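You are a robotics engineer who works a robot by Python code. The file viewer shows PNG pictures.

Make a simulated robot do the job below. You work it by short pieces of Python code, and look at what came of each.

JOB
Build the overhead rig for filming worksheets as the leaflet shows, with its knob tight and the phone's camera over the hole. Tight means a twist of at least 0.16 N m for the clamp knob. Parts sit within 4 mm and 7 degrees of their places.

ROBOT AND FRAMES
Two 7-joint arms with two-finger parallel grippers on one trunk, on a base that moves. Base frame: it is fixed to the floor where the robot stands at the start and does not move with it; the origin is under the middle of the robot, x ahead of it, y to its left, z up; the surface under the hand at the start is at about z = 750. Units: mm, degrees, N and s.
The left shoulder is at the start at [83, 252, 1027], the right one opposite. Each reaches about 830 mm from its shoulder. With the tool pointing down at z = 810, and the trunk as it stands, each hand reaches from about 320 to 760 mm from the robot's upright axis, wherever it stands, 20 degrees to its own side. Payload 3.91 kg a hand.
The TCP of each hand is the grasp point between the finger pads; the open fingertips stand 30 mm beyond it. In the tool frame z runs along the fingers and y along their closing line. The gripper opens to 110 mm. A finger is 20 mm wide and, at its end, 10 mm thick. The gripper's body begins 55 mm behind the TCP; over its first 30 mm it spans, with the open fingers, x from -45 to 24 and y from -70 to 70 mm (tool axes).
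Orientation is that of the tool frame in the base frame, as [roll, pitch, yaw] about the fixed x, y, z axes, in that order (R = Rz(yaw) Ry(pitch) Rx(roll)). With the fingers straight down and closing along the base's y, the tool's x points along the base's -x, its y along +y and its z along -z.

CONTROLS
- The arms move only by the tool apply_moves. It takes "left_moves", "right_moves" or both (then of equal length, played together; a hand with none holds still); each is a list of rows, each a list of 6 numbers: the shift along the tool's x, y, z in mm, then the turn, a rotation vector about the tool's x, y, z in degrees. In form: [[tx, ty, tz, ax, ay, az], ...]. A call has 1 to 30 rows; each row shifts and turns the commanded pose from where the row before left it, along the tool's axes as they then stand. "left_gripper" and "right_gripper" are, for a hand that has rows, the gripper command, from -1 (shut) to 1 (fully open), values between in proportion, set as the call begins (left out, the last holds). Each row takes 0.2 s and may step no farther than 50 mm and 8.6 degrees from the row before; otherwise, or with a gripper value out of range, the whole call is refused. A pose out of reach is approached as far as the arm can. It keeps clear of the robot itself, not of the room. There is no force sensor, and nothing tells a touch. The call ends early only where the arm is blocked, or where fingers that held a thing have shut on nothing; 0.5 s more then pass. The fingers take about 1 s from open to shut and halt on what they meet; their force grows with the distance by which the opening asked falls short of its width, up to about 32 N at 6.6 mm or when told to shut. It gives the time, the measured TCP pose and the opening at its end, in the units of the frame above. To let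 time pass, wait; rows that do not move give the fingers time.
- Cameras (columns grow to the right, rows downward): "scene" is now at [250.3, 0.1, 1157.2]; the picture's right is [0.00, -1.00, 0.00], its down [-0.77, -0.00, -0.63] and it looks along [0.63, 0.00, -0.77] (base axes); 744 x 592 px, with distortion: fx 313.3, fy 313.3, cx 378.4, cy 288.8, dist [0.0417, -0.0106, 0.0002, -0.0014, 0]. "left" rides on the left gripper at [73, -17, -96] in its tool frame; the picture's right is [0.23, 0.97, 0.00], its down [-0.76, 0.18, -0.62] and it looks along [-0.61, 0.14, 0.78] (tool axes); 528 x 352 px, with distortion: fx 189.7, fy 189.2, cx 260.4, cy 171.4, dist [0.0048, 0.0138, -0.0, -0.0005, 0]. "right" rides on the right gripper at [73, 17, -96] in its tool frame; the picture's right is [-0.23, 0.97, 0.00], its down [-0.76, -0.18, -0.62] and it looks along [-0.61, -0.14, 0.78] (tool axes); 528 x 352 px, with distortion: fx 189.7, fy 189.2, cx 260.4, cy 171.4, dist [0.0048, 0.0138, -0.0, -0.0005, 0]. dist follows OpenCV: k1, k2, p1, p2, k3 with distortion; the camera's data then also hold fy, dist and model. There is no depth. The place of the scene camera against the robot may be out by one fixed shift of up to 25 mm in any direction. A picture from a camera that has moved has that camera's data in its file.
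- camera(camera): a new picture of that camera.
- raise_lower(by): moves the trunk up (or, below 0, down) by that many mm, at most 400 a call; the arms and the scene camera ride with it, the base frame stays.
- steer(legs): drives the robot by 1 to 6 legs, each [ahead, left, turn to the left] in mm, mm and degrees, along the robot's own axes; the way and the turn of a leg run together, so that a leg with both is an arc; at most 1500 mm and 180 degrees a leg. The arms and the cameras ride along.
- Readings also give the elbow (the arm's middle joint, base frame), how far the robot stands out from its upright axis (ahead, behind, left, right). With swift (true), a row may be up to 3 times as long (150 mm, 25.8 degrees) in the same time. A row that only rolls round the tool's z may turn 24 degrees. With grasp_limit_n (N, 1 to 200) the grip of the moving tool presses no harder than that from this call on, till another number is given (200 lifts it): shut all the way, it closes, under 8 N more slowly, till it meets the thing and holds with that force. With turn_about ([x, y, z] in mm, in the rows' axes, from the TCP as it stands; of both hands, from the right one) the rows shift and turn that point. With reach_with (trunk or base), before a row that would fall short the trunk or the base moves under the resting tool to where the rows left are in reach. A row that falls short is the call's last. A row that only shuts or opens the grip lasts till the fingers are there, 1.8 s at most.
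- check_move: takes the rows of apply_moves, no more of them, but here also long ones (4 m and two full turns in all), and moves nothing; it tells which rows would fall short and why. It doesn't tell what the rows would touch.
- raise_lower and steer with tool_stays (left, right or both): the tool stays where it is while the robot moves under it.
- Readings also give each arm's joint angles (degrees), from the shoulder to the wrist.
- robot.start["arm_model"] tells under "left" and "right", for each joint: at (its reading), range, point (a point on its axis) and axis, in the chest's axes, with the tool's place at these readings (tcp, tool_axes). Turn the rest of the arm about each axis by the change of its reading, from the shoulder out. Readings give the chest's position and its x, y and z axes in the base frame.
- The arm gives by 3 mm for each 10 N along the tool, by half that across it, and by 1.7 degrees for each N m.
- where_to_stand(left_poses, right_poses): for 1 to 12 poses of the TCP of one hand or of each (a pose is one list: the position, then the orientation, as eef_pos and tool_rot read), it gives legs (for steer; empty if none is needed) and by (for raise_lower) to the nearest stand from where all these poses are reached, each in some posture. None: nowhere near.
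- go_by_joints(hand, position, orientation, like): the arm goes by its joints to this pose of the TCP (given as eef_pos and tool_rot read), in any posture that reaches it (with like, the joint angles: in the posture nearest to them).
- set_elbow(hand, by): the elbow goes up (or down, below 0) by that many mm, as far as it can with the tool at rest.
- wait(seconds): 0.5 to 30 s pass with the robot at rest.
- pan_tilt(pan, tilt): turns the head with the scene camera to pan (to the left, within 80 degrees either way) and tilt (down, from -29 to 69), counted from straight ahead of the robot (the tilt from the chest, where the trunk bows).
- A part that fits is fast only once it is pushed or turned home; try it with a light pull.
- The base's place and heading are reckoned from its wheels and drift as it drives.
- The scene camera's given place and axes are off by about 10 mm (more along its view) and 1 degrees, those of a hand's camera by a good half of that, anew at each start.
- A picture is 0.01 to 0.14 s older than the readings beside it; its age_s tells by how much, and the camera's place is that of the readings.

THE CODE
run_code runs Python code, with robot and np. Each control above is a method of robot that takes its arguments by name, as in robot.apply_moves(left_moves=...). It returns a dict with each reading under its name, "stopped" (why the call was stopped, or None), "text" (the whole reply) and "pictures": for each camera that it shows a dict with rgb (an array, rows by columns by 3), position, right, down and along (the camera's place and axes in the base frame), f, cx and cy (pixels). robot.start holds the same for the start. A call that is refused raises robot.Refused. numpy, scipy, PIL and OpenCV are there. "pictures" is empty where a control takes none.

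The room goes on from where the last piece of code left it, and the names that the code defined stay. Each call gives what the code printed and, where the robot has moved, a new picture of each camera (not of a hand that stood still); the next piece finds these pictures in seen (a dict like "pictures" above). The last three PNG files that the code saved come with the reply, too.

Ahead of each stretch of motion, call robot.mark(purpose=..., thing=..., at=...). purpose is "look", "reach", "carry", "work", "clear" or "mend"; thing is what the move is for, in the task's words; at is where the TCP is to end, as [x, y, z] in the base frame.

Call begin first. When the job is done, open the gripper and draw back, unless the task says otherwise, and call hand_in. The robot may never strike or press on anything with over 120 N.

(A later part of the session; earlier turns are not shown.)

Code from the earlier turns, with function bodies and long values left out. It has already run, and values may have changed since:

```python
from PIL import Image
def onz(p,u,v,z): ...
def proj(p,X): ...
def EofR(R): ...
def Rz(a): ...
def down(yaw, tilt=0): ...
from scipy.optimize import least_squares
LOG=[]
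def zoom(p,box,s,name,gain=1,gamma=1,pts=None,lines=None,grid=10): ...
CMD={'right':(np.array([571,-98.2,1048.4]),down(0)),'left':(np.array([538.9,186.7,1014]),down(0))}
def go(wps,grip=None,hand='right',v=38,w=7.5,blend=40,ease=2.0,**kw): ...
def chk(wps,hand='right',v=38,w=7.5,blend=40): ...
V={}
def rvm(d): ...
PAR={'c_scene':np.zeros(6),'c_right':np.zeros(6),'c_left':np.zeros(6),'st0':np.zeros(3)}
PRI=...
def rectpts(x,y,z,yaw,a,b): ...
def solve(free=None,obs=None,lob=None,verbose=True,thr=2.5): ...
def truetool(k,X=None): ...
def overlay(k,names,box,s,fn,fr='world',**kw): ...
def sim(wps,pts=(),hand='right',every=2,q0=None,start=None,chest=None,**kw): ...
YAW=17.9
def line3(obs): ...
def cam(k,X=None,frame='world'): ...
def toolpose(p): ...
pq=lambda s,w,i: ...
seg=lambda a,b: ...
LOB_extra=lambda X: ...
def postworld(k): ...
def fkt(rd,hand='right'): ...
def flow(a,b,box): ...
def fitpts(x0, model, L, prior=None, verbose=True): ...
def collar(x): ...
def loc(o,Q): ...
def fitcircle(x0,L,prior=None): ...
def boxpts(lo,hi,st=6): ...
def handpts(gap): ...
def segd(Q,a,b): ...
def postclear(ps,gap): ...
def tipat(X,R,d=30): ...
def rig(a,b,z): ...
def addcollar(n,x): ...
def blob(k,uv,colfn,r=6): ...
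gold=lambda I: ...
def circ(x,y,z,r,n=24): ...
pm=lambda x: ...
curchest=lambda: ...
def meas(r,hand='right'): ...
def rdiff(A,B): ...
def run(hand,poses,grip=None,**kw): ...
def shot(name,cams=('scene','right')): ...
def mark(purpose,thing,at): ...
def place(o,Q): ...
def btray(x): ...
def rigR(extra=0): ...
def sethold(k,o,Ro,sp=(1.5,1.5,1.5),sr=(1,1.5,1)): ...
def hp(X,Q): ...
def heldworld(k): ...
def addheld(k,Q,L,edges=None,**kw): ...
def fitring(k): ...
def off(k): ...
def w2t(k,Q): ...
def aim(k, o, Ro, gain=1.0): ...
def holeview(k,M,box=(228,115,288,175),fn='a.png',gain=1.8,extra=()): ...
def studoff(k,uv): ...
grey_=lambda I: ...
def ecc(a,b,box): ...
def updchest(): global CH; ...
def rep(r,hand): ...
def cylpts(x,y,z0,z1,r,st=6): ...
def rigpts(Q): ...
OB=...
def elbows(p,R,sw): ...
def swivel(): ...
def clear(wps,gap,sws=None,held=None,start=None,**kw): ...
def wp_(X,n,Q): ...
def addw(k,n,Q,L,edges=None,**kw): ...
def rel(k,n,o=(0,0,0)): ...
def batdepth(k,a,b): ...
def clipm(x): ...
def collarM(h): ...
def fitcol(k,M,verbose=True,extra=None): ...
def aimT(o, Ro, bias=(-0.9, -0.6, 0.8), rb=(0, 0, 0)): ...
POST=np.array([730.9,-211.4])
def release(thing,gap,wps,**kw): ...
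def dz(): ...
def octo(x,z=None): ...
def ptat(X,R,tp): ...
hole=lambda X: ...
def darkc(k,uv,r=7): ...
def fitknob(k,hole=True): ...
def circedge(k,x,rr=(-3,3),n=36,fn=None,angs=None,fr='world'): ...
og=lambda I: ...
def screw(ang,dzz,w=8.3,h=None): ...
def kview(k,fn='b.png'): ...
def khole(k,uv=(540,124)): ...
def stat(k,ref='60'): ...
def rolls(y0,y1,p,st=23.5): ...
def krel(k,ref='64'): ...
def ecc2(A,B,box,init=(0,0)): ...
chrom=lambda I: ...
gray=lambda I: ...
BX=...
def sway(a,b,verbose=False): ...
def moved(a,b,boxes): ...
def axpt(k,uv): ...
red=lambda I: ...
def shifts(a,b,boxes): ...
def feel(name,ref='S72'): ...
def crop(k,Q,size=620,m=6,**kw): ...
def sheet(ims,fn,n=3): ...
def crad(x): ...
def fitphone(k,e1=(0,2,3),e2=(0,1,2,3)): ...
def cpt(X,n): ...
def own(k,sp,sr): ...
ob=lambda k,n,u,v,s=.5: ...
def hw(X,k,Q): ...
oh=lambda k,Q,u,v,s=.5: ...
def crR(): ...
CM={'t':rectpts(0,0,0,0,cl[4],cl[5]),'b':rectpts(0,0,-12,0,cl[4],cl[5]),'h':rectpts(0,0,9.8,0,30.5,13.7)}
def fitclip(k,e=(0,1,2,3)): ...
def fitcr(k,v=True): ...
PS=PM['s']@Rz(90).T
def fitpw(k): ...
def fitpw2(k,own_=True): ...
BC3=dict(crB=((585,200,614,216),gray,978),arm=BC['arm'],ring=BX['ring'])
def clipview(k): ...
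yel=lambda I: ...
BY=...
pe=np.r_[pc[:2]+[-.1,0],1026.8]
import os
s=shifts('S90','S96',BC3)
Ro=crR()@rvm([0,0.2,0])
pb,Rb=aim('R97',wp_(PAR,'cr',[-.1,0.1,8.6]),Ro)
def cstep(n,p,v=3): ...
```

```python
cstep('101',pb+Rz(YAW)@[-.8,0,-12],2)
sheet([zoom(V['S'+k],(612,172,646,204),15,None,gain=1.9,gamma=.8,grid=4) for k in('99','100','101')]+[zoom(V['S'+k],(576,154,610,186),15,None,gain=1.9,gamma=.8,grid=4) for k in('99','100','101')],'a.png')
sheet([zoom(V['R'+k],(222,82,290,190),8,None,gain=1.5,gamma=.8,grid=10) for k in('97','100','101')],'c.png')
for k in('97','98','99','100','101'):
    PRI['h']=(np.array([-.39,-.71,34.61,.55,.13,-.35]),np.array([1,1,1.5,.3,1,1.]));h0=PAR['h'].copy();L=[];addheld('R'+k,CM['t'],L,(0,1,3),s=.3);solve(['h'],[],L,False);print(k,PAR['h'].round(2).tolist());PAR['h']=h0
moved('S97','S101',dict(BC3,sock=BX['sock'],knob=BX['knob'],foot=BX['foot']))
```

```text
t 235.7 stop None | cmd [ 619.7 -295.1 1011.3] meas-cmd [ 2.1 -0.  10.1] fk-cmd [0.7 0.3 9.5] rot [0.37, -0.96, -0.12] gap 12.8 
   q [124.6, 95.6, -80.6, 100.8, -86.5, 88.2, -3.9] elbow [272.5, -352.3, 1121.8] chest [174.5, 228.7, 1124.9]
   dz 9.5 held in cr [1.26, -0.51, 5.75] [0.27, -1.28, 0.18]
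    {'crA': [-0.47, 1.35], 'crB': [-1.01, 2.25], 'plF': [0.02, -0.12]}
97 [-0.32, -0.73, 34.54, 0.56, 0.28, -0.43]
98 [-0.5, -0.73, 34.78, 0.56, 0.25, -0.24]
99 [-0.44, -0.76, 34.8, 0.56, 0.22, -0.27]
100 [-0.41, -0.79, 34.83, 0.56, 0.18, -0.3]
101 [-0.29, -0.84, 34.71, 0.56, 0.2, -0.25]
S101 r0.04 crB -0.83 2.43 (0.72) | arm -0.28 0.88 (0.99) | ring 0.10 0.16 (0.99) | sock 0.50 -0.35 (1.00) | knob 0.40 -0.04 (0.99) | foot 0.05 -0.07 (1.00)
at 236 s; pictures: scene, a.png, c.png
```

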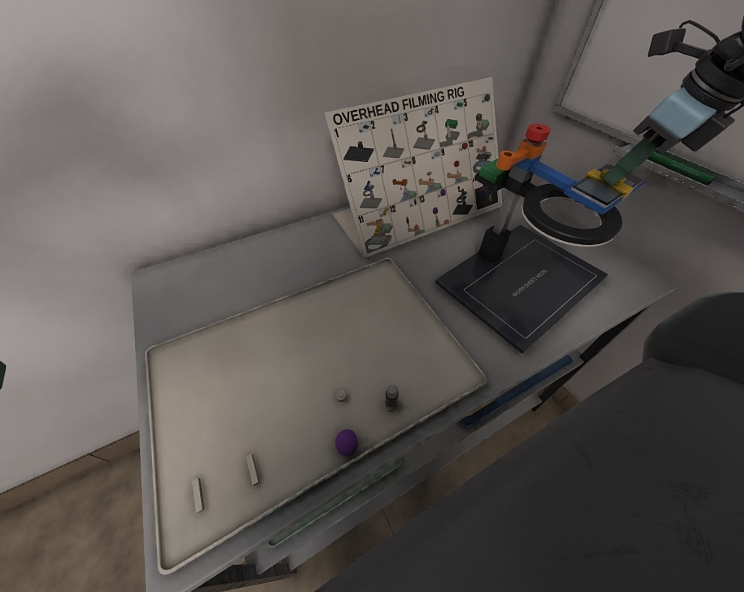

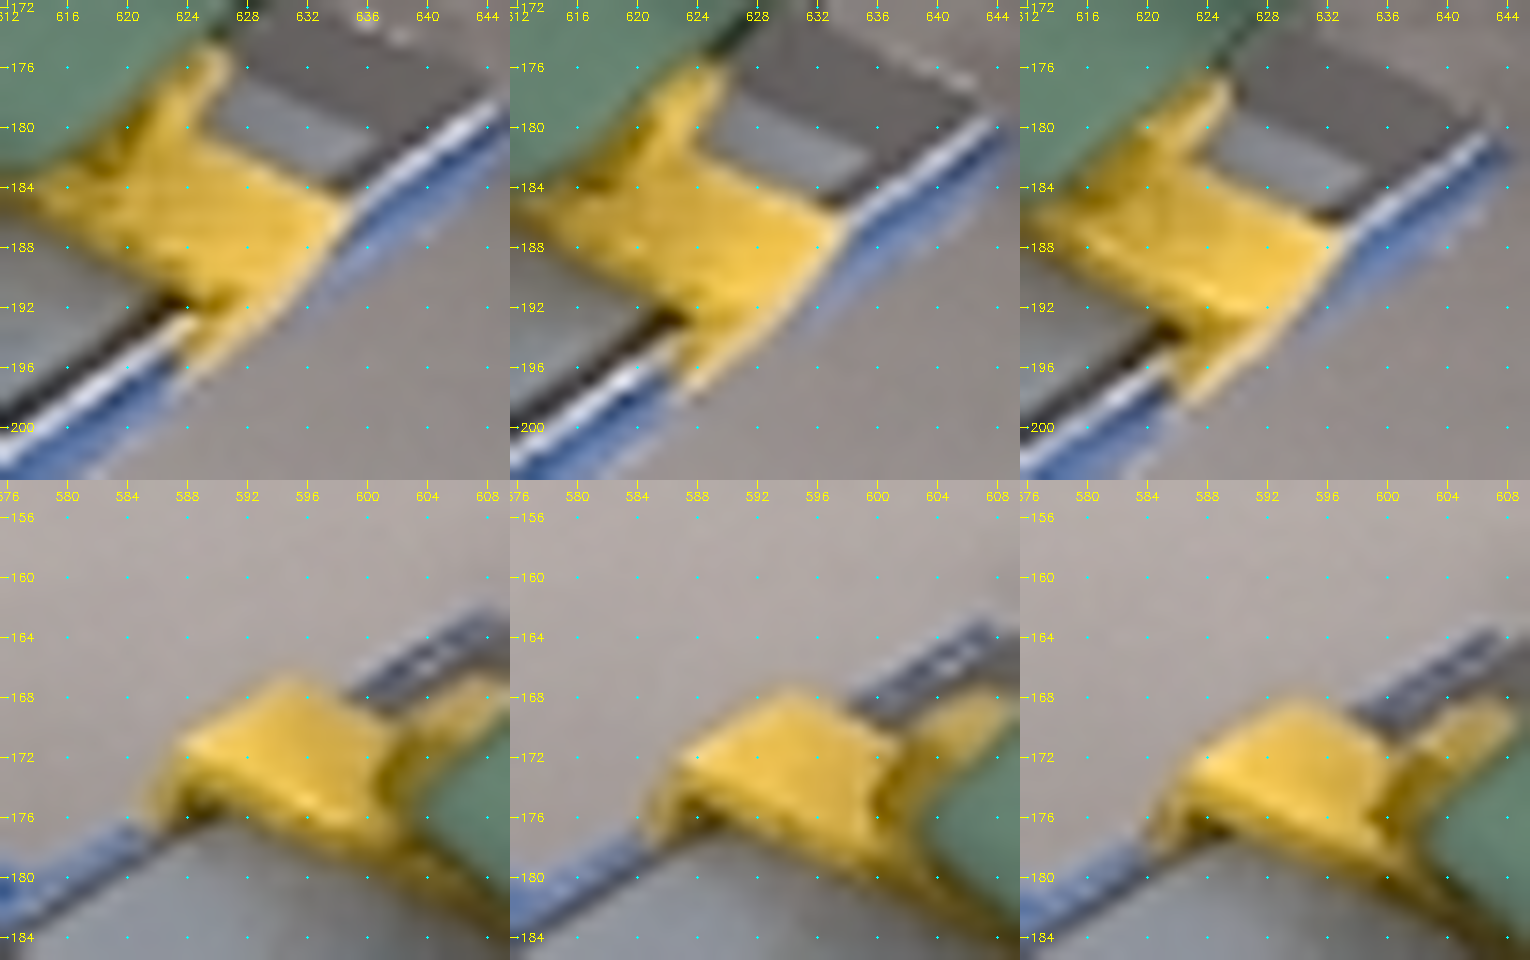

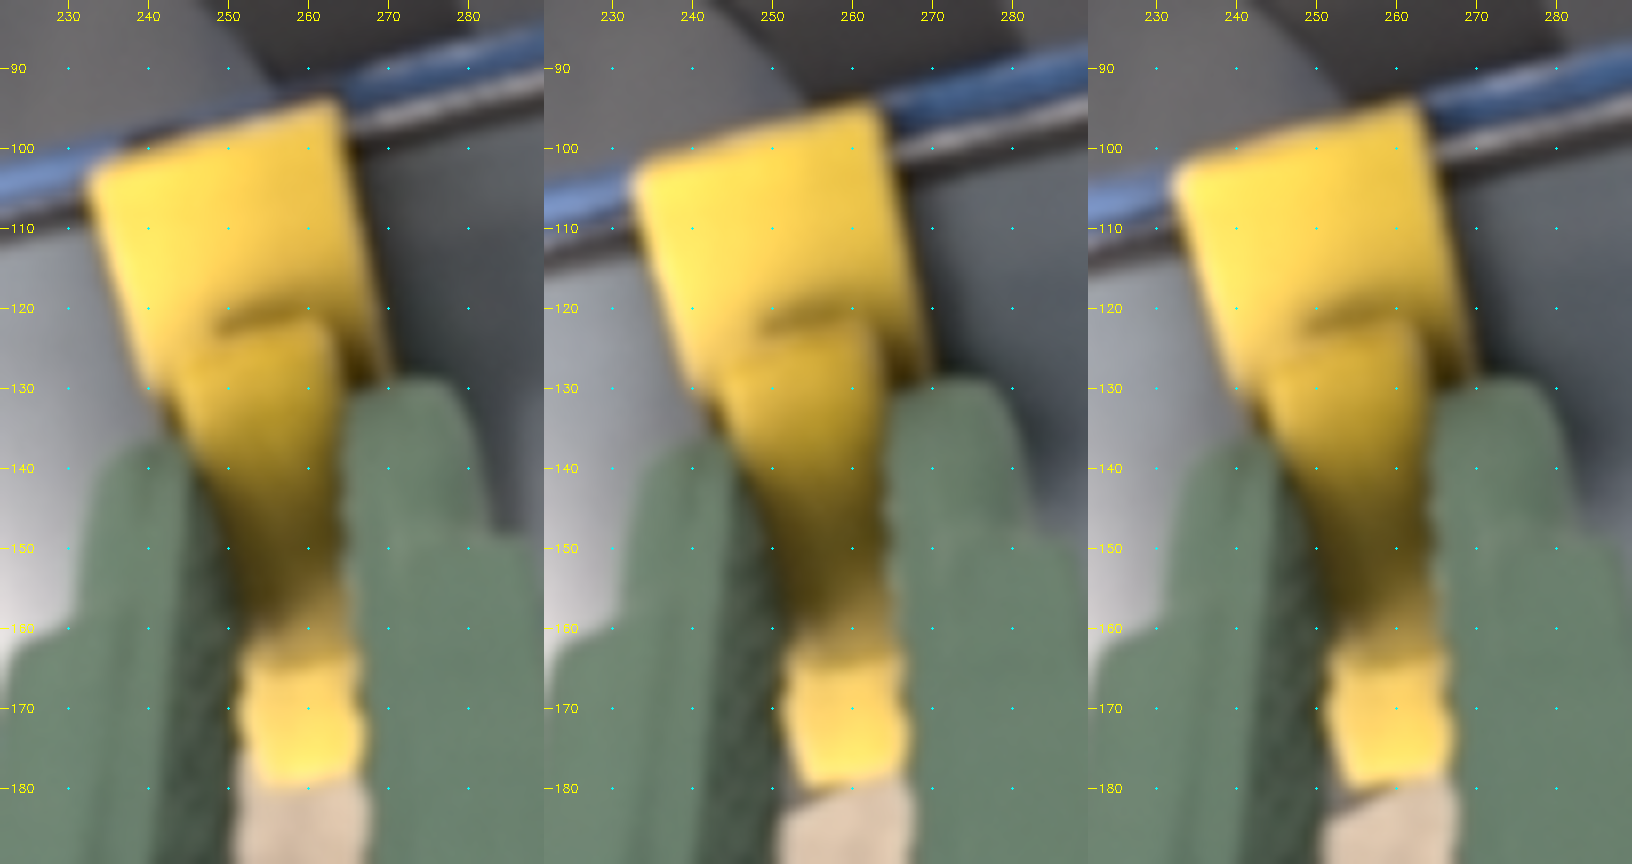

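```python
def depth(k,ref='R98'):
    A=V[ref]['f32'];B=V[k]['f32'];o=[]
    for bx,fn in(((306,115,334,141),lambda I:I[...,0]),((168,110,190,132),chrom),((322,72,342,92),chrom),((328,148,346,168),chrom),((196,172,216,192),chrom)):
        try: d,cc=ecc2(fn(A),fn(B),bx)
        except Exception: d=np.array([np.nan]*2)
        o.append(np.r_[(bx[0]+bx[2])/2,(bx[1]+bx[3])/2,d])
    o=np.array(o);c=cam(ref,PAR,'right');Q=np.array([w2t(ref,onz(cam(ref),u,v,983)) for u,v in o[:,:2]]);Rw=truetool(ref)[1].T@crR()
    s=least_squares(lambda x:(proj(c,Q+Rw@x)-o[:,:2]-o[:,2:])[1:].ravel(),np.zeros(3));print(k,'clip rel. to its place in',ref,(-s.x).round(2).tolist(),'rms %.2f'%np.sqrt(np.mean(s.fun**2)),'btn',o[0,2:].round(2).tolist())
for k in('91','92','93','94','95','96','99','100','101'): depth('R'+k)
```

```text
R91 clip rel. to its place in R98 [-0.19, 0.38, 3.27] rms 0.21 btn [-0.6499999761581421, -1.409999966621399]
R92 clip rel. to its place in R98 [0.24, 0.18, -0.46] rms 0.22 btn [0.25999999046325684, 0.33000001311302185]
R93 clip rel. to its place in R98 [0.41, 0.05, -0.79] rms 0.18 btn [0.23999999463558197, 0.6399999856948853]
R94 clip rel. to its place in R98 [0.35, -0.21, -1.0] rms 0.26 btn [0.05000000074505806, 0.6299999952316284]
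R95 clip rel. to its place in R98 [-0.09, -0.09, 1.34] rms 0.20 btn [-0.5299999713897705, -0.3400000035762787]
R96 clip rel. to its place in R98 [-0.31, -0.03, 4.59] rms 0.24 btn [-1.440000057220459, -1.6699999570846558]
R99 clip rel. to its place in R98 [0.49, -0.24, -0.96] rms 0.18 btn [0.05999999865889549, 1.309999942779541]
R100 clip rel. to its place in R98 [0.42, -0.4, -1.04] rms 0.16 btn [-0.07999999821186066, 1.2599999904632568]
R101 clip rel. to its place in R98 [0.32, -0.62, -1.22] rms 0.27 btn [-0.3100000023841858, 1.0499999523162842]
at 236 s; pictures: none, as the robot has not moved
```

```python
pe=np.r_[pb[:2],1027.2];mark('work','yellow clip',pe);cstep('102',pe,4);depth('R102')
moved('S97','S102',dict(BC3,sock=BX['sock'],knob=BX['knob'],foot=BX['foot'],plF=BX['plF']))
sheet([zoom(V['S'+k],(612,172,646,204),15,None,gain=1.9,gamma=.8,grid=4) for k in('95','101','102')]+[zoom(V['S'+k],(576,154,610,186),15,None,gain=1.9,gamma=.8,grid=4) for k in('95','101','102')],'a.png')
```

```text
t 237.2 stop None | cmd [ 620.5 -294.9 1027.2] meas-cmd [1.8 0.2 0.1] fk-cmd [ 1.5  1.4 -0.3] rot [-0.42, 0.89, -0.07] gap 12.8 
   q [124.7, 94.1, -79.3, 99.9, -86.7, 91.4, -3.4] elbow [278.8, -351.9, 1122.1] chest [175.9, 226.9, 1125.6]
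   dz -0.3 held in cr [2.26, 0.66, 13.14] [0.23, 0.58, 0.35]
    {'crA': [0.37, -0.15], 'crB': [0.12, -0.2], 'plF': [0.01, 0.04]}
R102 clip rel. to its place in R98 [0.48, -0.16, -0.72] rms 0.45 btn [0.07999999821186066, 1.4700000286102295]
S102 r0.02 crB 0.11 -0.09 (0.98) | arm 0.42 -0.01 (1.00) | ring 0.04 -0.04 (0.99) | sock -0.05 0.08 (1.00) | knob 0.07 0.06 (1.00) | foot 0.03 0.09 (1.00) | plF 0.01 0.04 (0.99)
at 237 s; pictures: scene, right, a.png
```

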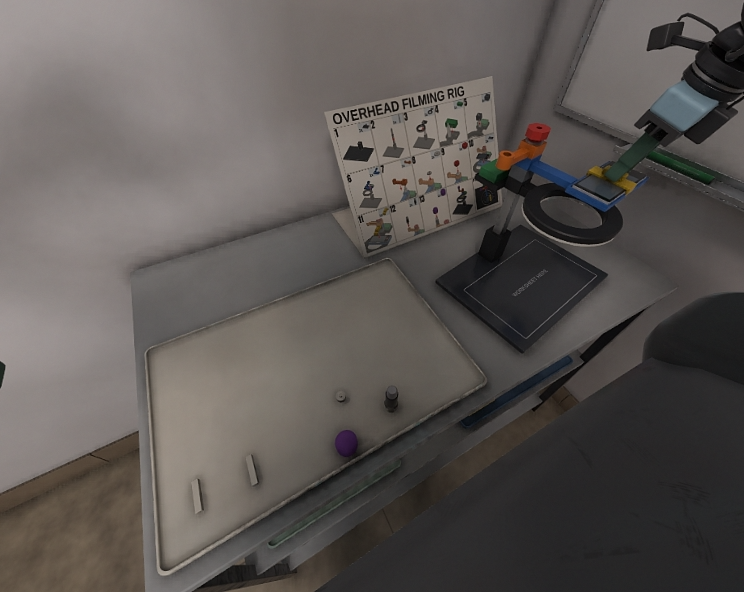

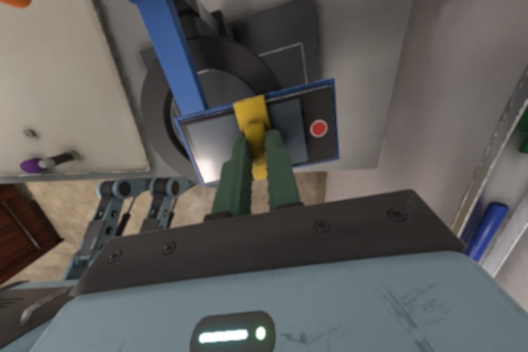

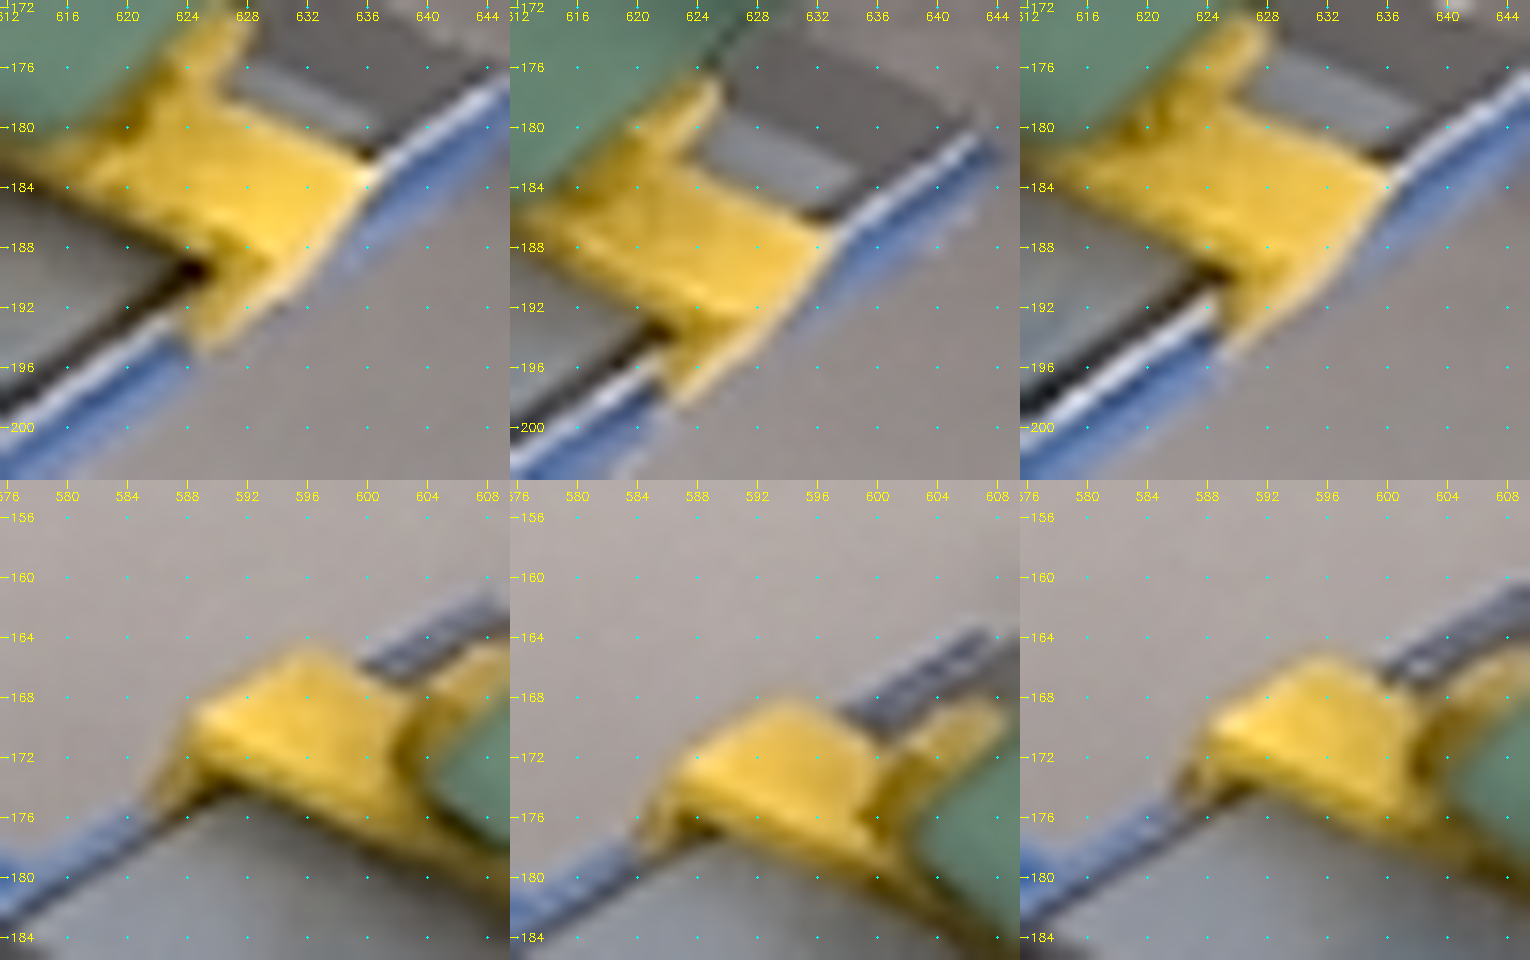

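```python
for i,l in enumerate(LOG[22:44]):
    if l[1] is None: continue
    r=l[2];print(i+22,l[1][0].round(1),'fk-cmd',(fkt(r,'right')[0]-l[1][0]).round(1),'meas-cmd',(meas(r,'right')[0]-l[1][0]).round(1),r['right_finger_gap'],EofR(l[1][1]).round(1))
ks=('28','29','30','31','32','33','34','35')
for k in ks: print(k,V['R'+k]['cmd']['right'][0].round(1))
sheet([zoom(V['S'+k],(466,140,530,200),7,None,gain=1.9,gamma=.8,grid=10) for k in ('25',)+ks[1:]],'a.png',4)
sheet([zoom(V['R'+k],(200,70,320,200),4,None,gain=1.6,gamma=.8,grid=20) for k in ks],'b.png',4)
```

```text
22 [ 720.3 -214.6  964.7] fk-cmd [-0.9 -0.8  3.1] meas-cmd [-1.3  0.4  2.9] 29.2 [179.9 -25.3  17.6]
23 [ 687.7 -224.8 1037.8] fk-cmd [-1.5 -0.7  2.2] meas-cmd [-1.3 -0.3 -0.2] 81.9 [179.9 -25.3  17.6]
24 [569.9 119.4 924.4] fk-cmd [-0.9 -0.5  1.4] meas-cmd [-0.2 -0.5 -1.3] 81.9 [180.   11.  -47.3]
25 [561.6 128.2 790.7] fk-cmd [ 0.  -0.6  3.4] meas-cmd [ 0.5 -0.2 -0. ] 81.9 [180.   11.  -47.3]
26 [561.6 128.2 790.7] fk-cmd [-0.4 -1.   3.5] meas-cmd [ 0.5 -0.1  0.1] 69.4 [180.   11.  -47.3]
27 [ 779.8 -195.5  988.7] fk-cmd [-0.6 -0.7 -2. ] meas-cmd [ 1.2 -1.1 -0.4] 69.4 [180.   11.   17.9]
28 [ 779.9 -195.5  979.7] fk-cmd [-0.8 -1.5 -1.2] meas-cmd [-0.6 -1.4  0.2] 69.4 [180.   11.   17.9]
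29 [ 779.9 -195.5  972.2] fk-cmd [-0.3 -0.1  0.6] meas-cmd [ 0.9 -0.5  2.7] 69.4 [180.   11.   17.9]
30 [ 779.9 -195.5  981.7] fk-cmd [-0.7 -1.6 -0.2] meas-cmd [-0.2 -0.5  0.8] 69.4 [180.   11.   17.9]
31 [ 779.9 -195.5  966.2] fk-cmd [ 0.7 -0.2  6.8] meas-cmd [0.8 0.7 9.4] 69.4 [180.   11.   17.9]
32 [ 779.9 -195.5  980.7] fk-cmd [-0.9 -0.6 -0.5] meas-cmd [-0.2 -1.1  0.1] 69.4 [180.   11.   17.9]
33 [ 779.9 -195.5  977.5] fk-cmd [-0.4 -0.3 -0.4] meas-cmd [ 0.7 -1.   0.9] 69.4 [180.   11.   17.9]
34 [ 787.5 -193.  1018.8] fk-cmd [-0.5 -0.9 -0.6] meas-cmd [ 0.3 -0.7  0. ] 82.1 [180.   11.   17.9]
35 [438.9 368.4 795.5] fk-cmd [-0.4 -0.8  0.8] meas-cmd [ 0.9 -0.9 -1.2] 41.9 [180.  -20.   56.5]
36 [438.9 368.4 795.5] fk-cmd [-0.5 -0.3  1.4] meas-cmd [ 1.  -0.7 -1.1] 29.1 [180.  -20.   56.5]
37 [ 722.8 -214.1 1063.1] fk-cmd [-0.3 -0.8  1.2] meas-cmd [ 0.8 -0.6  0.8] 29.0 [-179.8  -20.    17.7]
38 [ 721.5 -214.4 1056.1] fk-cmd [-0.4 -0.7  1.2] meas-cmd [-0.  -1.   0.9] 29.0 [-179.8  -20.    17.7]
39 [ 721.7 -214.3  994.6] fk-cmd [-0.6 -0.1  3.8] meas-cmd [-0.7  1.2  3.9] 29.0 [-179.8  -20.    17.7]
40 [ 683.3 -227.5 1048.2] fk-cmd [-0.9  0.5  1.3] meas-cmd [-0.8  0.8 -0.1] 43.8 [180. -20.  22.]
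41 [584.6 352.2 786.8] fk-cmd [-1.7 -0.1 -3.5] meas-cmd [-0.6 -0.1  0.8] 43.8 [-180.   -22.  -172.4]
42 [584.6 352.2 786.8] fk-cmd [-1.5 -0.2 -3.6] meas-cmd [-0.6 -0.   0.7] 29.1 [-180.   -22.  -172.4]
43 [ 722.3 -214.2 1076.9] fk-cmd [0.2 0.  0.7] meas-cmd [ 0.3 -0.1 -1. ] 29.1 [179.9 -22.1  17.9]
28 [561.6 128.2 790.7]
29 [ 779.8 -195.5  988.7]
30 [ 779.9 -195.5  979.7]
31 [ 779.9 -195.5  972.2]
32 [ 779.9 -195.5  981.7]
33 [ 779.9 -195.5  966.2]
34 [ 779.9 -195.5  980.7]
35 [ 787.5 -193.  1018.8]
at 237 s; pictures: a.png, b.png
```

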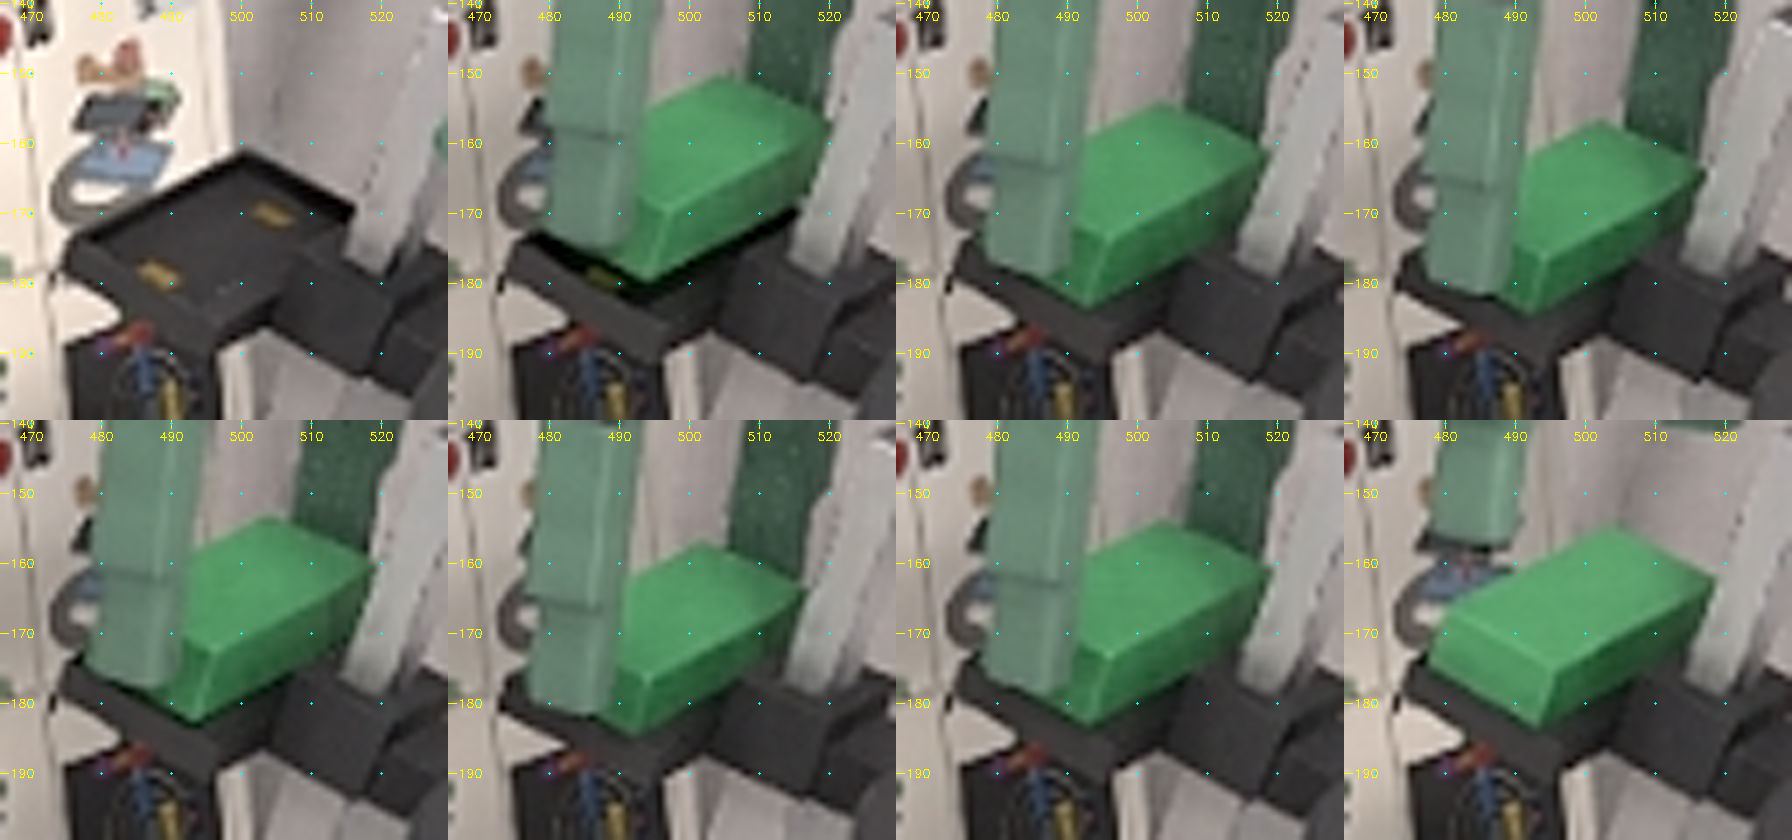

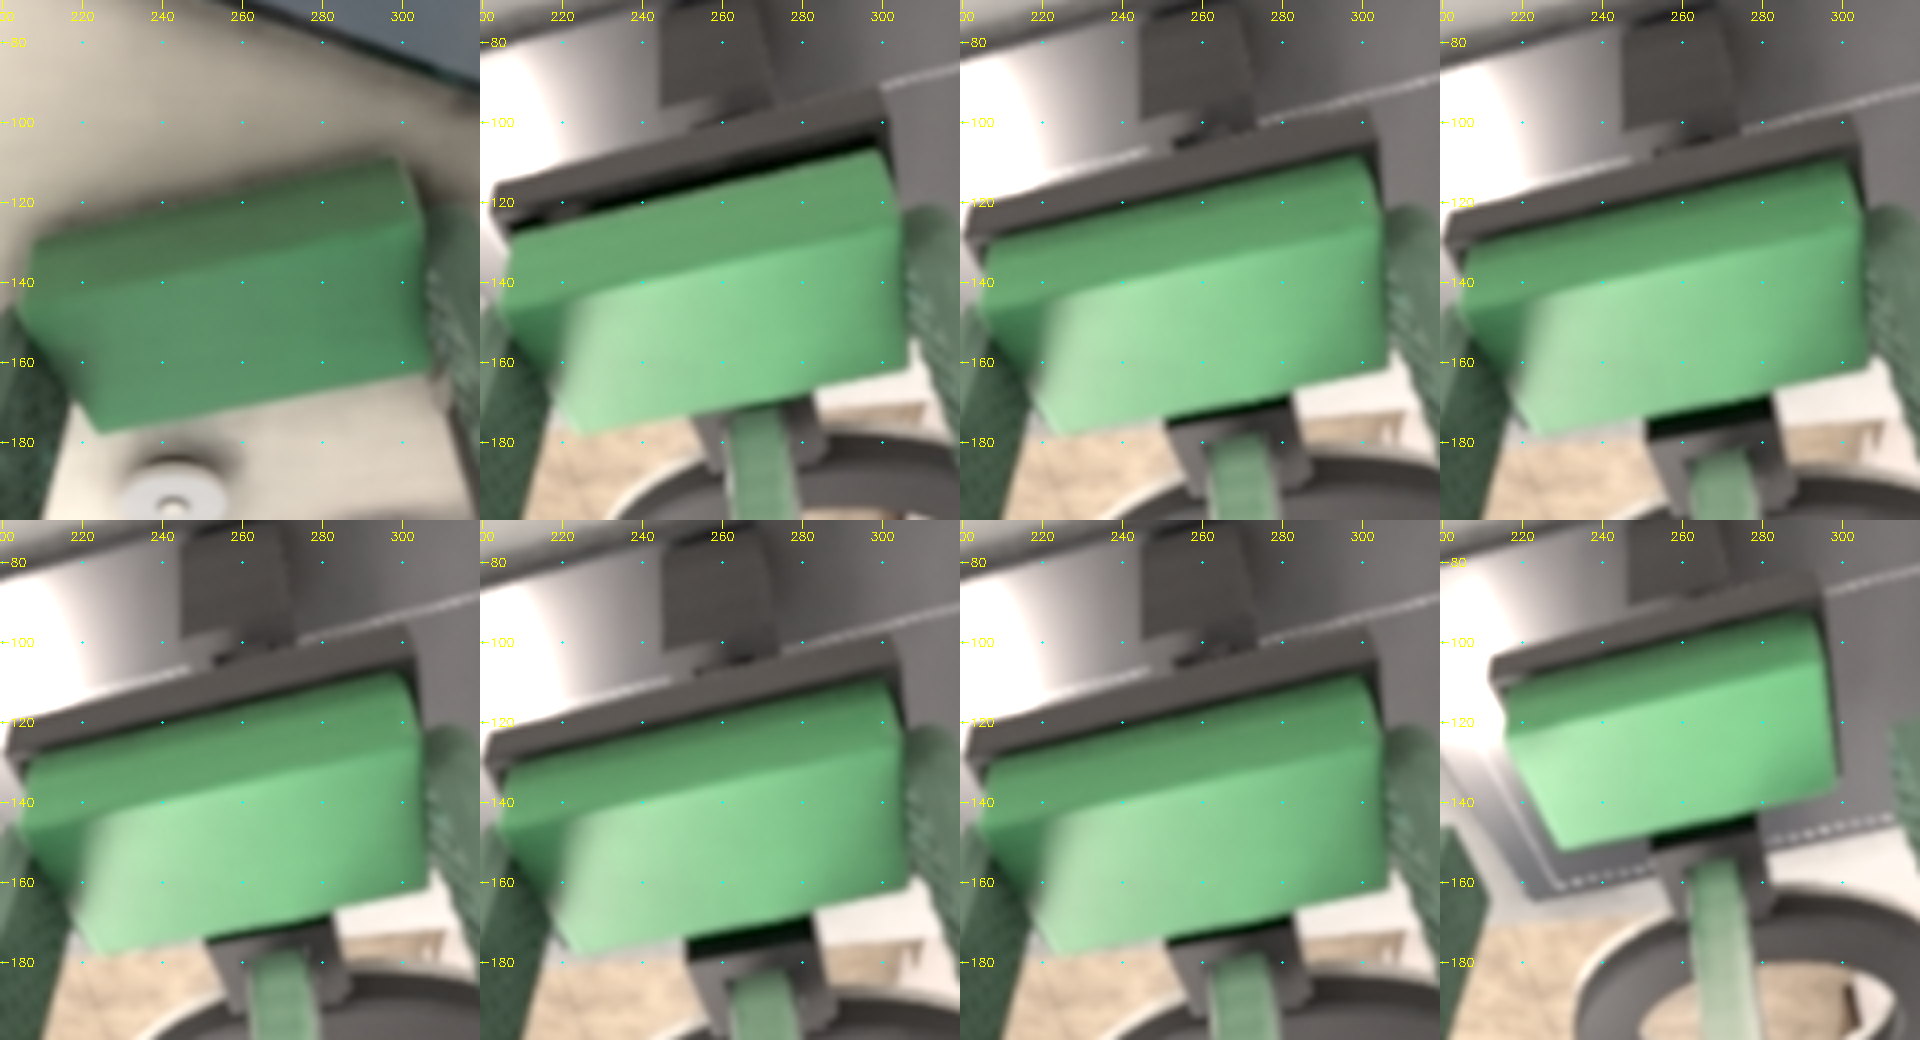

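```python
print(PAR['bat'])
BQ=np.array([rig(a,b,z) for a in(20,70) for b in(-40,40) for z in(932,962)])
b0=rig(44,0,959);BT=rectpts(*b0,YAW,36,70)
sheet([crop(k,BQ,gain=1.5,gamma=.8,polys=[BT]) for k in('R75_100','R75_125','R75_150','R75_175','R76','S102')],'a.png')
OB['bat']=np.array([rig(*q) for q in boxpts([26,-35,938],[62,35,959],5)]);OB['clipm']=wp_(PAR,'cr',boxpts([-16,-7,4],[16,7,19],4));OB.pop('clip',None)
for y,t in((-162.1,20),(-162.1,26),(17.9,-10),(17.9-360,-14)):
    R=down(y,t);G=tipat(rig(44,0,948),R);print(y,t);clear([G],84,start=(G[0]+[0,0,15],R),sws=(0,15))
print([np.array(V['R'+k]['rd']['right_joint angles']).tolist() for k in('29','33','35')])
c=cam('S102');print([(Rz(-YAW)@(onz(c,u,v,762.5)-np.r_[POST,0])).round() for u,v in((436,281),(520,226),(607,274),(523,347))])
```

```text
[558.  131.6 772.9  42.7  68.7  36.7]
-162.1 20
hand {'body/post': 28, 'fing/ring': 5, 'fing/bat': 7, 'fing/stack': 33, 'fing/cradle': 36, 'fing/marm': 35, 'body/marm': 31, 'body/knob': 13}
  swivel 0 arm clearance 40 at 2/3
  swivel 15 arm clearance 45 at 2/3
-162.1 26
hand {'body/post': 37, 'fing/ring': 5, 'fing/bat': 7, 'fing/stack': 33, 'fing/cradle': 36, 'fing/marm': 37, 'body/marm': 37, 'body/knob': 23}
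  swivel 0 arm clearance 43 at 2/3
  swivel 15 arm clearance 43 at 2/3
17.9 -10
hand {'body/post': 30, 'fing/ring': 7, 'fing/bat': 7, 'fing/stack': 32, 'fing/cradle': 35, 'fing/marm': 30, 'body/marm': 28, 'body/knob': 17, 'cam/knob': 33}
  swivel 0 arm clearance 46 at 2/3
  swivel 15 arm clearance 55 at 2/3
-342.1 -14
hand {'body/post': 36, 'fing/ring': 6, 'fing/bat': 7, 'fing/stack': 33, 'fing/cradle': 35, 'fing/marm': 32, 'body/marm': 33, 'body/knob': 23, 'cam/knob': 36}
  swivel 0 arm clearance 43 at 2/3
  swivel 15 arm clearance 51 at 2/3
[[132.8, 45.5, -109.6, 47.7, -78.2, 100.9, -9.5], [132.4, 45.3, -112.0, 47.9, -76.6, 98.6, -9.5], [135.3, 41.9, -111.0, 41.4, -77.0, 103.8, -12.4]]
[array([ 19., 152., 762.]), array([  19., -141.,  762.]), array([-192., -146.,  762.]), array([-188.,  144.,  762.])]
at 237 s; pictures: a.png
```

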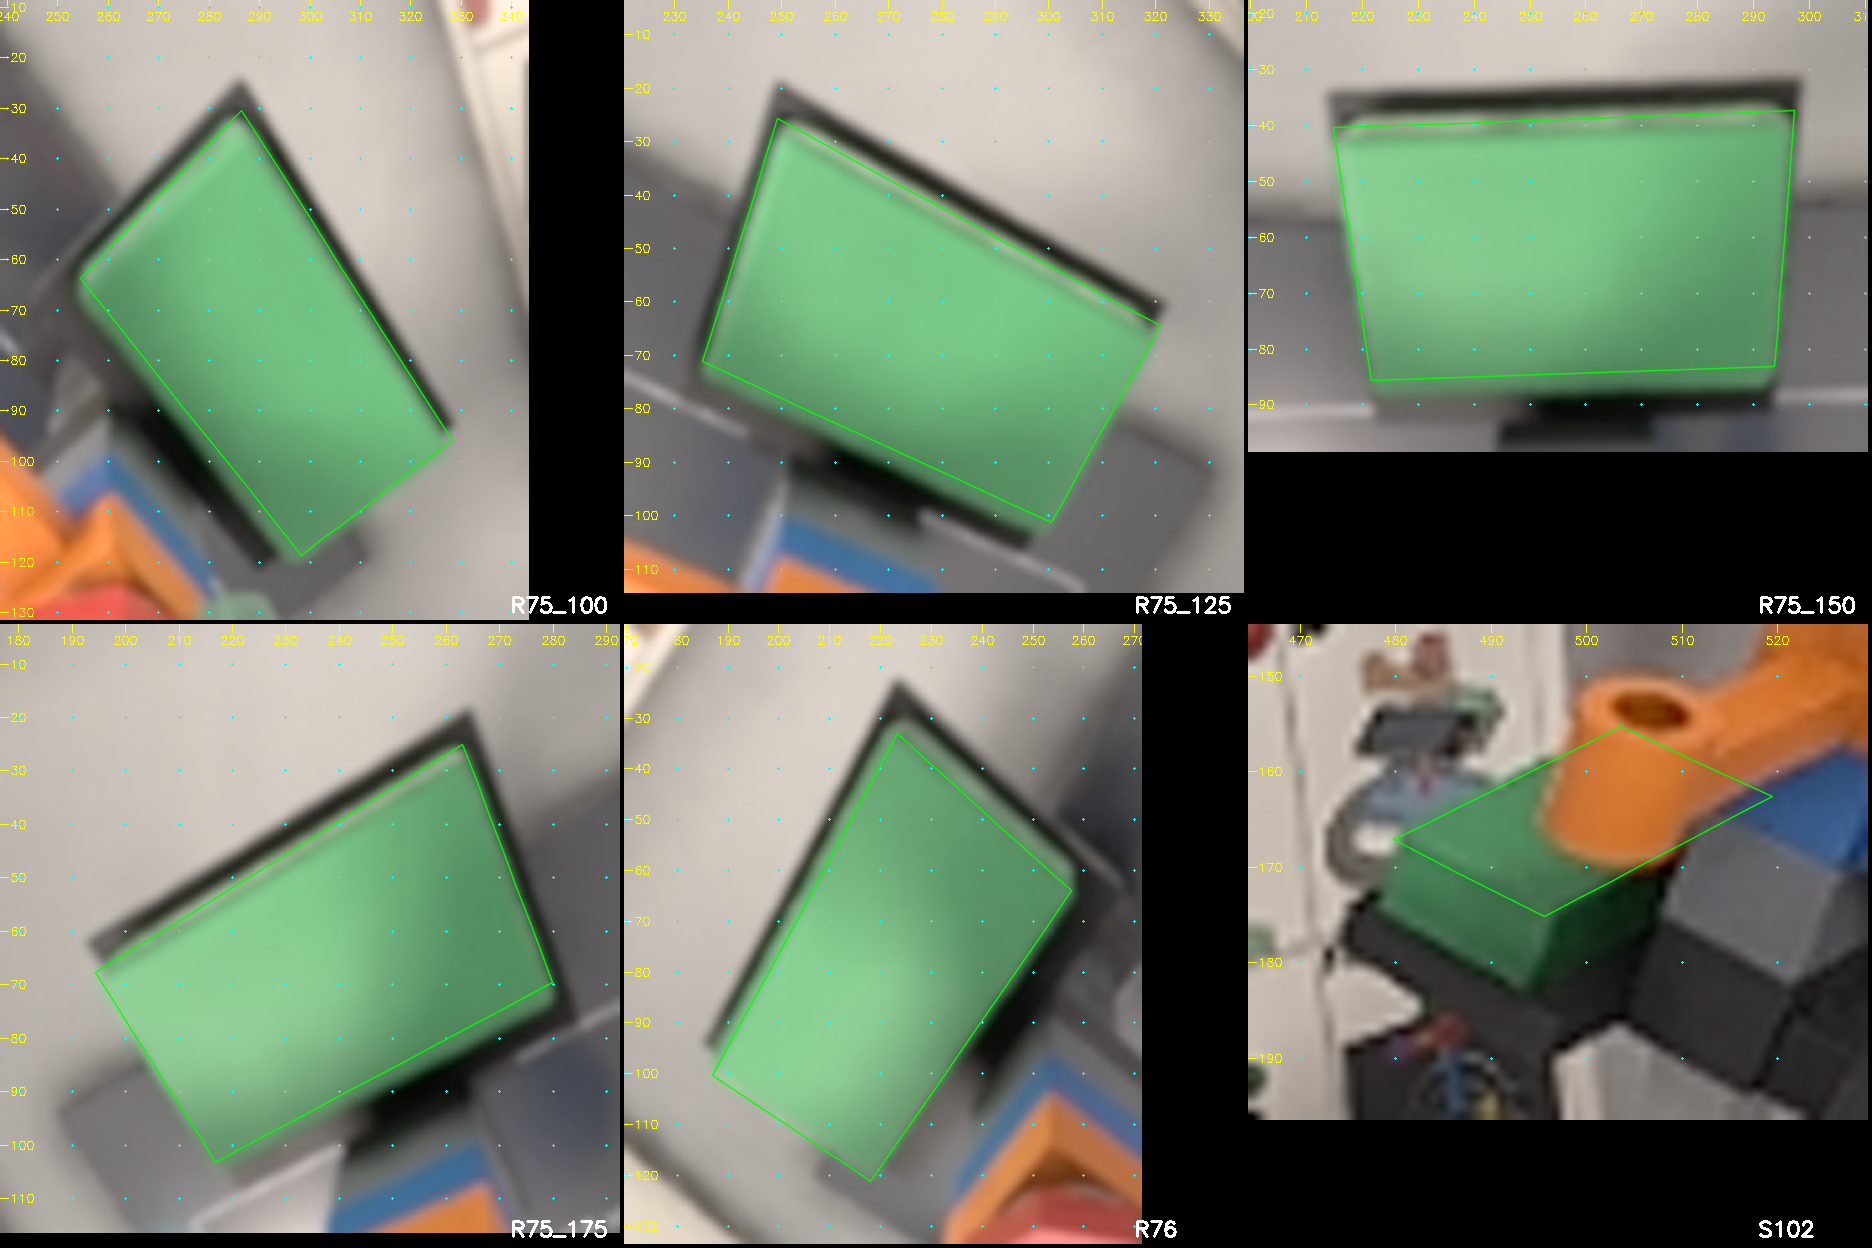

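```python
OB['bat']=np.array([rig(*q) for q in boxpts([23.5,-35,936],[59.5,35,957],5)])
p0,R0=CMD['right'];YB=YAW-360+.3;Rg=down(YB,-11);G=tipat(rig(44.5,0,947.5),Rg)
W=[(p0+[-3,-1,24],R0,14),tipat(rig(-90,-28,1052),down(-255,-5)),tipat(rig(-35,0,1056),down(YB+8,0)),tipat(rig(44,0,1036),down(YB,-5)),tipat(rig(45,0,985),Rg),tipat(rig(44.5,0,968),Rg)+(14,)]
sim(W+[G],blend=25,every=3);clear(W[1:]+[G],84,start=W[0][:2],blend=25);chk(W+[G,(G[0]+[0,0,-12],Rg)],blend=25)
```

```text
0 e0 [122.  95. -76. 100. -86.  91.  -4.] el [ 278. -352. 1123.] wr [ 570. -311. 1213.]
3 e0 [118.  92. -67. 100. -88.  96.  11.] el [ 291. -349. 1127.] wr [ 574. -299. 1239.]
6 e0 [115.  88. -63.  99. -92. 102.  35.] el [ 314. -344. 1127.] wr [ 590. -279. 1248.]
9 e0 [117.  83. -63.  96. -95. 108.  57.] el [ 341. -336. 1127.] wr [ 611. -263. 1257.]
12 e0 [122.  79. -68.  92. -95. 113.  79.] el [ 365. -326. 1133.] wr [ 633. -252. 1266.]
15 e1 [129.  75. -75.  88. -93. 115. 101.] el [ 383. -317. 1143.] wr [ 654. -244. 1271.]
18 e0 [133.  73. -81.  85. -91. 114. 124.] el [ 395. -310. 1152.] wr [ 670. -237. 1273.]
21 e0 [136.  70. -86.  82. -89. 112. 146.] el [ 405. -302. 1160.] wr [ 683. -230. 1274.]
24 e0 [138.  67. -89.  79. -87. 111. 168.] el [ 417. -294. 1168.] wr [ 697. -223. 1275.]
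25 e7 [138.  64. -91.  74. -86. 109. 172.] el [ 433. -281. 1173.] wr [ 718. -215. 1272.]
26 e7 [137.  56. -94.  63. -86. 108. 172.] el [ 465. -250. 1181.] wr [ 759. -202. 1262.]
27 e0 [135.  48. -97.  51. -86. 107. 172.] el [ 494. -215. 1181.] wr [ 796. -190. 1240.]
30 e0 [ 130.   47. -102.   49.  -83.  103.  171.] el [ 506. -206. 1158.] wr [ 813. -185. 1173.]
31 e0 [ 129.   47. -103.   49.  -83.  102.  171.] el [ 505. -207. 1154.] wr [ 813. -185. 1163.]
hand {'fing/post': 39, 'body/post': 32, 'fing/ring': 6, 'fing/bat': 7, 'fing/stack': 33, 'fing/cradle': 33, 'fing/marm': 25, 'body/marm': 29, 'fing/knob': 24, 'body/knob': 19, 'cam/knob': 33, 'fing/phone': 32, 'fing/clipm': 34}
  swivel -27 arm clearance 28 at 72/73
  swivel -12 arm clearance 38 at 72/73
  swivel 3 arm clearance 47 at 72/73
32 rows: every row is in reach
at 237 s; pictures: scene
```

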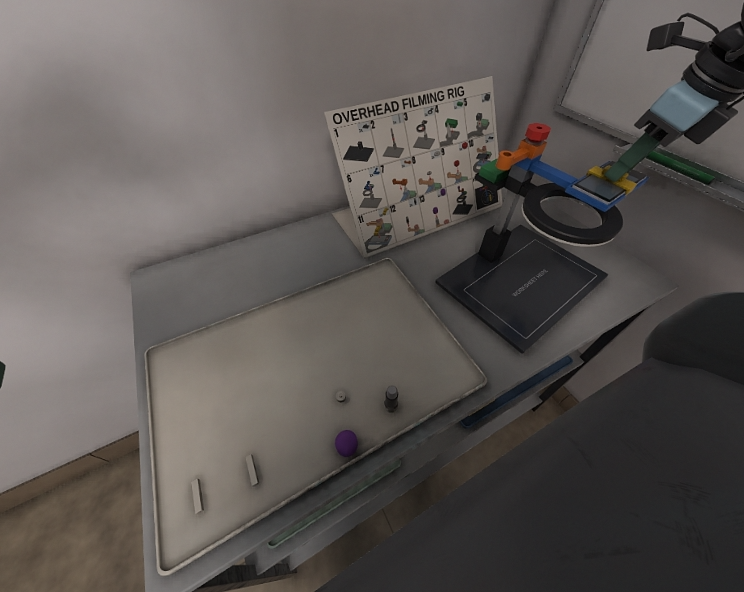

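```python
Rg=down(YAW-180,17);G=tipat(rig(46,0,949.5),Rg)
W=[(p0+[-3,-1,24],R0,14),tipat(rig(-70,-12,1040),down(YAW-180,-8)),tipat(rig(5,0,1036),down(YAW-180,4)),tipat(rig(46,0,1022),down(YAW-180,10)),tipat(rig(46.5,0,966),down(YAW-180,16))+(20,)]
sim(W+[G],blend=20,every=2);clear(W[1:]+[G],84,start=W[0][:2],blend=20);chk(W+[G,(G[0]+[0,0,-12],Rg),(G[0]+[0,0,16],Rg)],blend=20)
```

```text
0 e0 [122.  95. -76. 100. -86.  91.  -4.] el [ 278. -352. 1123.] wr [ 570. -311. 1213.]
2 e0 [119.  92. -70.  99. -86.  96.  -3.] el [ 292. -349. 1126.] wr [ 577. -303. 1236.]
4 e0 [122.  75. -69.  88. -90. 108.   3.] el [ 386. -316. 1133.] wr [ 659. -245. 1258.]
6 e0 [129.  56. -82.  63. -93. 113.  -3.] el [ 470. -250. 1159.] wr [ 761. -202. 1252.]
8 e0 [130.  43. -93.  42. -91. 111. -12.] el [ 515. -188. 1164.] wr [ 820. -183. 1213.]
10 e0 [127.  40. -98.  37. -88. 109. -14.] el [ 526. -173. 1150.] wr [ 834. -178. 1170.]
11 e0 [ 126.   40. -100.   36.  -87.  108.  -14.] el [ 528. -171. 1147.] wr [ 836. -177. 1160.]
hand {'fing/post': 35, 'body/post': 25, 'fing/ring': 7, 'fing/bat': 7, 'fing/stack': 34, 'fing/cradle': 35, 'fing/marm': 17, 'body/marm': 30, 'fing/knob': 21, 'body/knob': 10, 'fing/phone': 32, 'fing/clipm': 33}
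  swivel -27 arm clearance 30 at 24/25
  swivel -12 arm clearance 37 at 24/25
  swivel 3 arm clearance 44 at 24/25
13 rows: every row is in reach
at 237 s; pictures: scene
```

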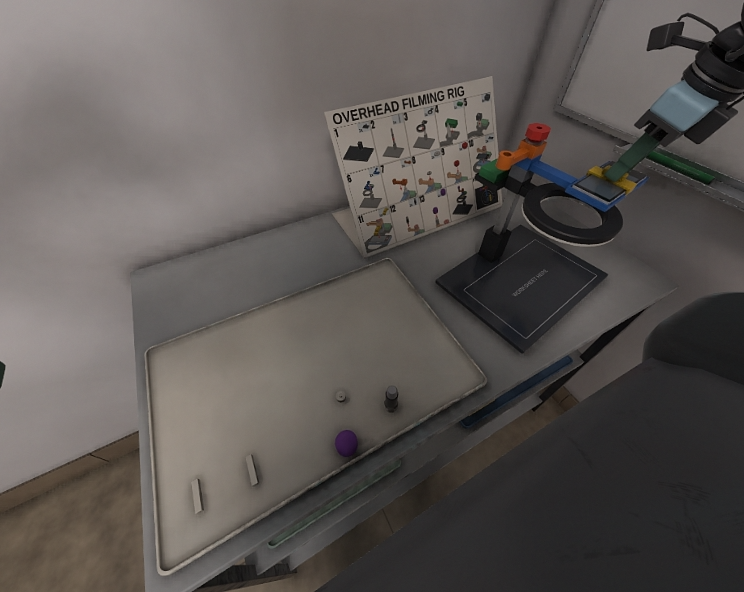

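```python
release('yellow clip',26,[W[0]]);shot('103')
mark('mend','green battery',G[0]);go(W[1:],grip=84,v=24,w=5,blend=20);shot('104');V['R104']['e']='e_R29'
BT=rectpts(*rig(41.5,0,957),YAW,36,70)
overlay('R104',[BT],(180,70,340,210),6,'a.png',gain=1.5,gamma=.8,grid=10);zoom(V['S104'],(440,50,670,230),5,'b.png',gain=1.7,gamma=.8,grid=20)
zoom(V['S103'],(555,136,665,216),10,'c.png',gain=1.9,gamma=.8,grid=10);moved('S97','S104',BC3)
```

```text
t 238.9 stop None | cmd [ 617.5 -295.9 1051.2] meas-cmd [1.7 1.9 3.2] fk-cmd [0.8 0.9 2.3] rot [0.13, 0.12, -0.09] gap 25.7 
   q [126.1, 93.6, -76.1, 99.0, -86.0, 95.2, -3.5] elbow [281.1, -348.1, 1120.6] chest [175.4, 227.0, 1125.7]
t 241.9 stop None | cmd [ 783.  -194.6  994.8] meas-cmd [ 0.5  2.4 -0. ] fk-cmd [-0.8  0.8 -0. ] rot [-0.06, 0.19, -0.05] gap 83.4 
   q [125.5, 40.2, -92.3, 37.0, -92.5, 111.2, -14.1] elbow [523.8, -171.8, 1146.7] chest [175.0, 227.1, 1125.4]
S104 r0.04 crB 0.81 0.80 (0.59) | arm 0.31 -0.12 (0.99) | ring -0.23 -0.00 (0.89)
at 242 s; pictures: scene, right, a.png, b.png, c.png
```

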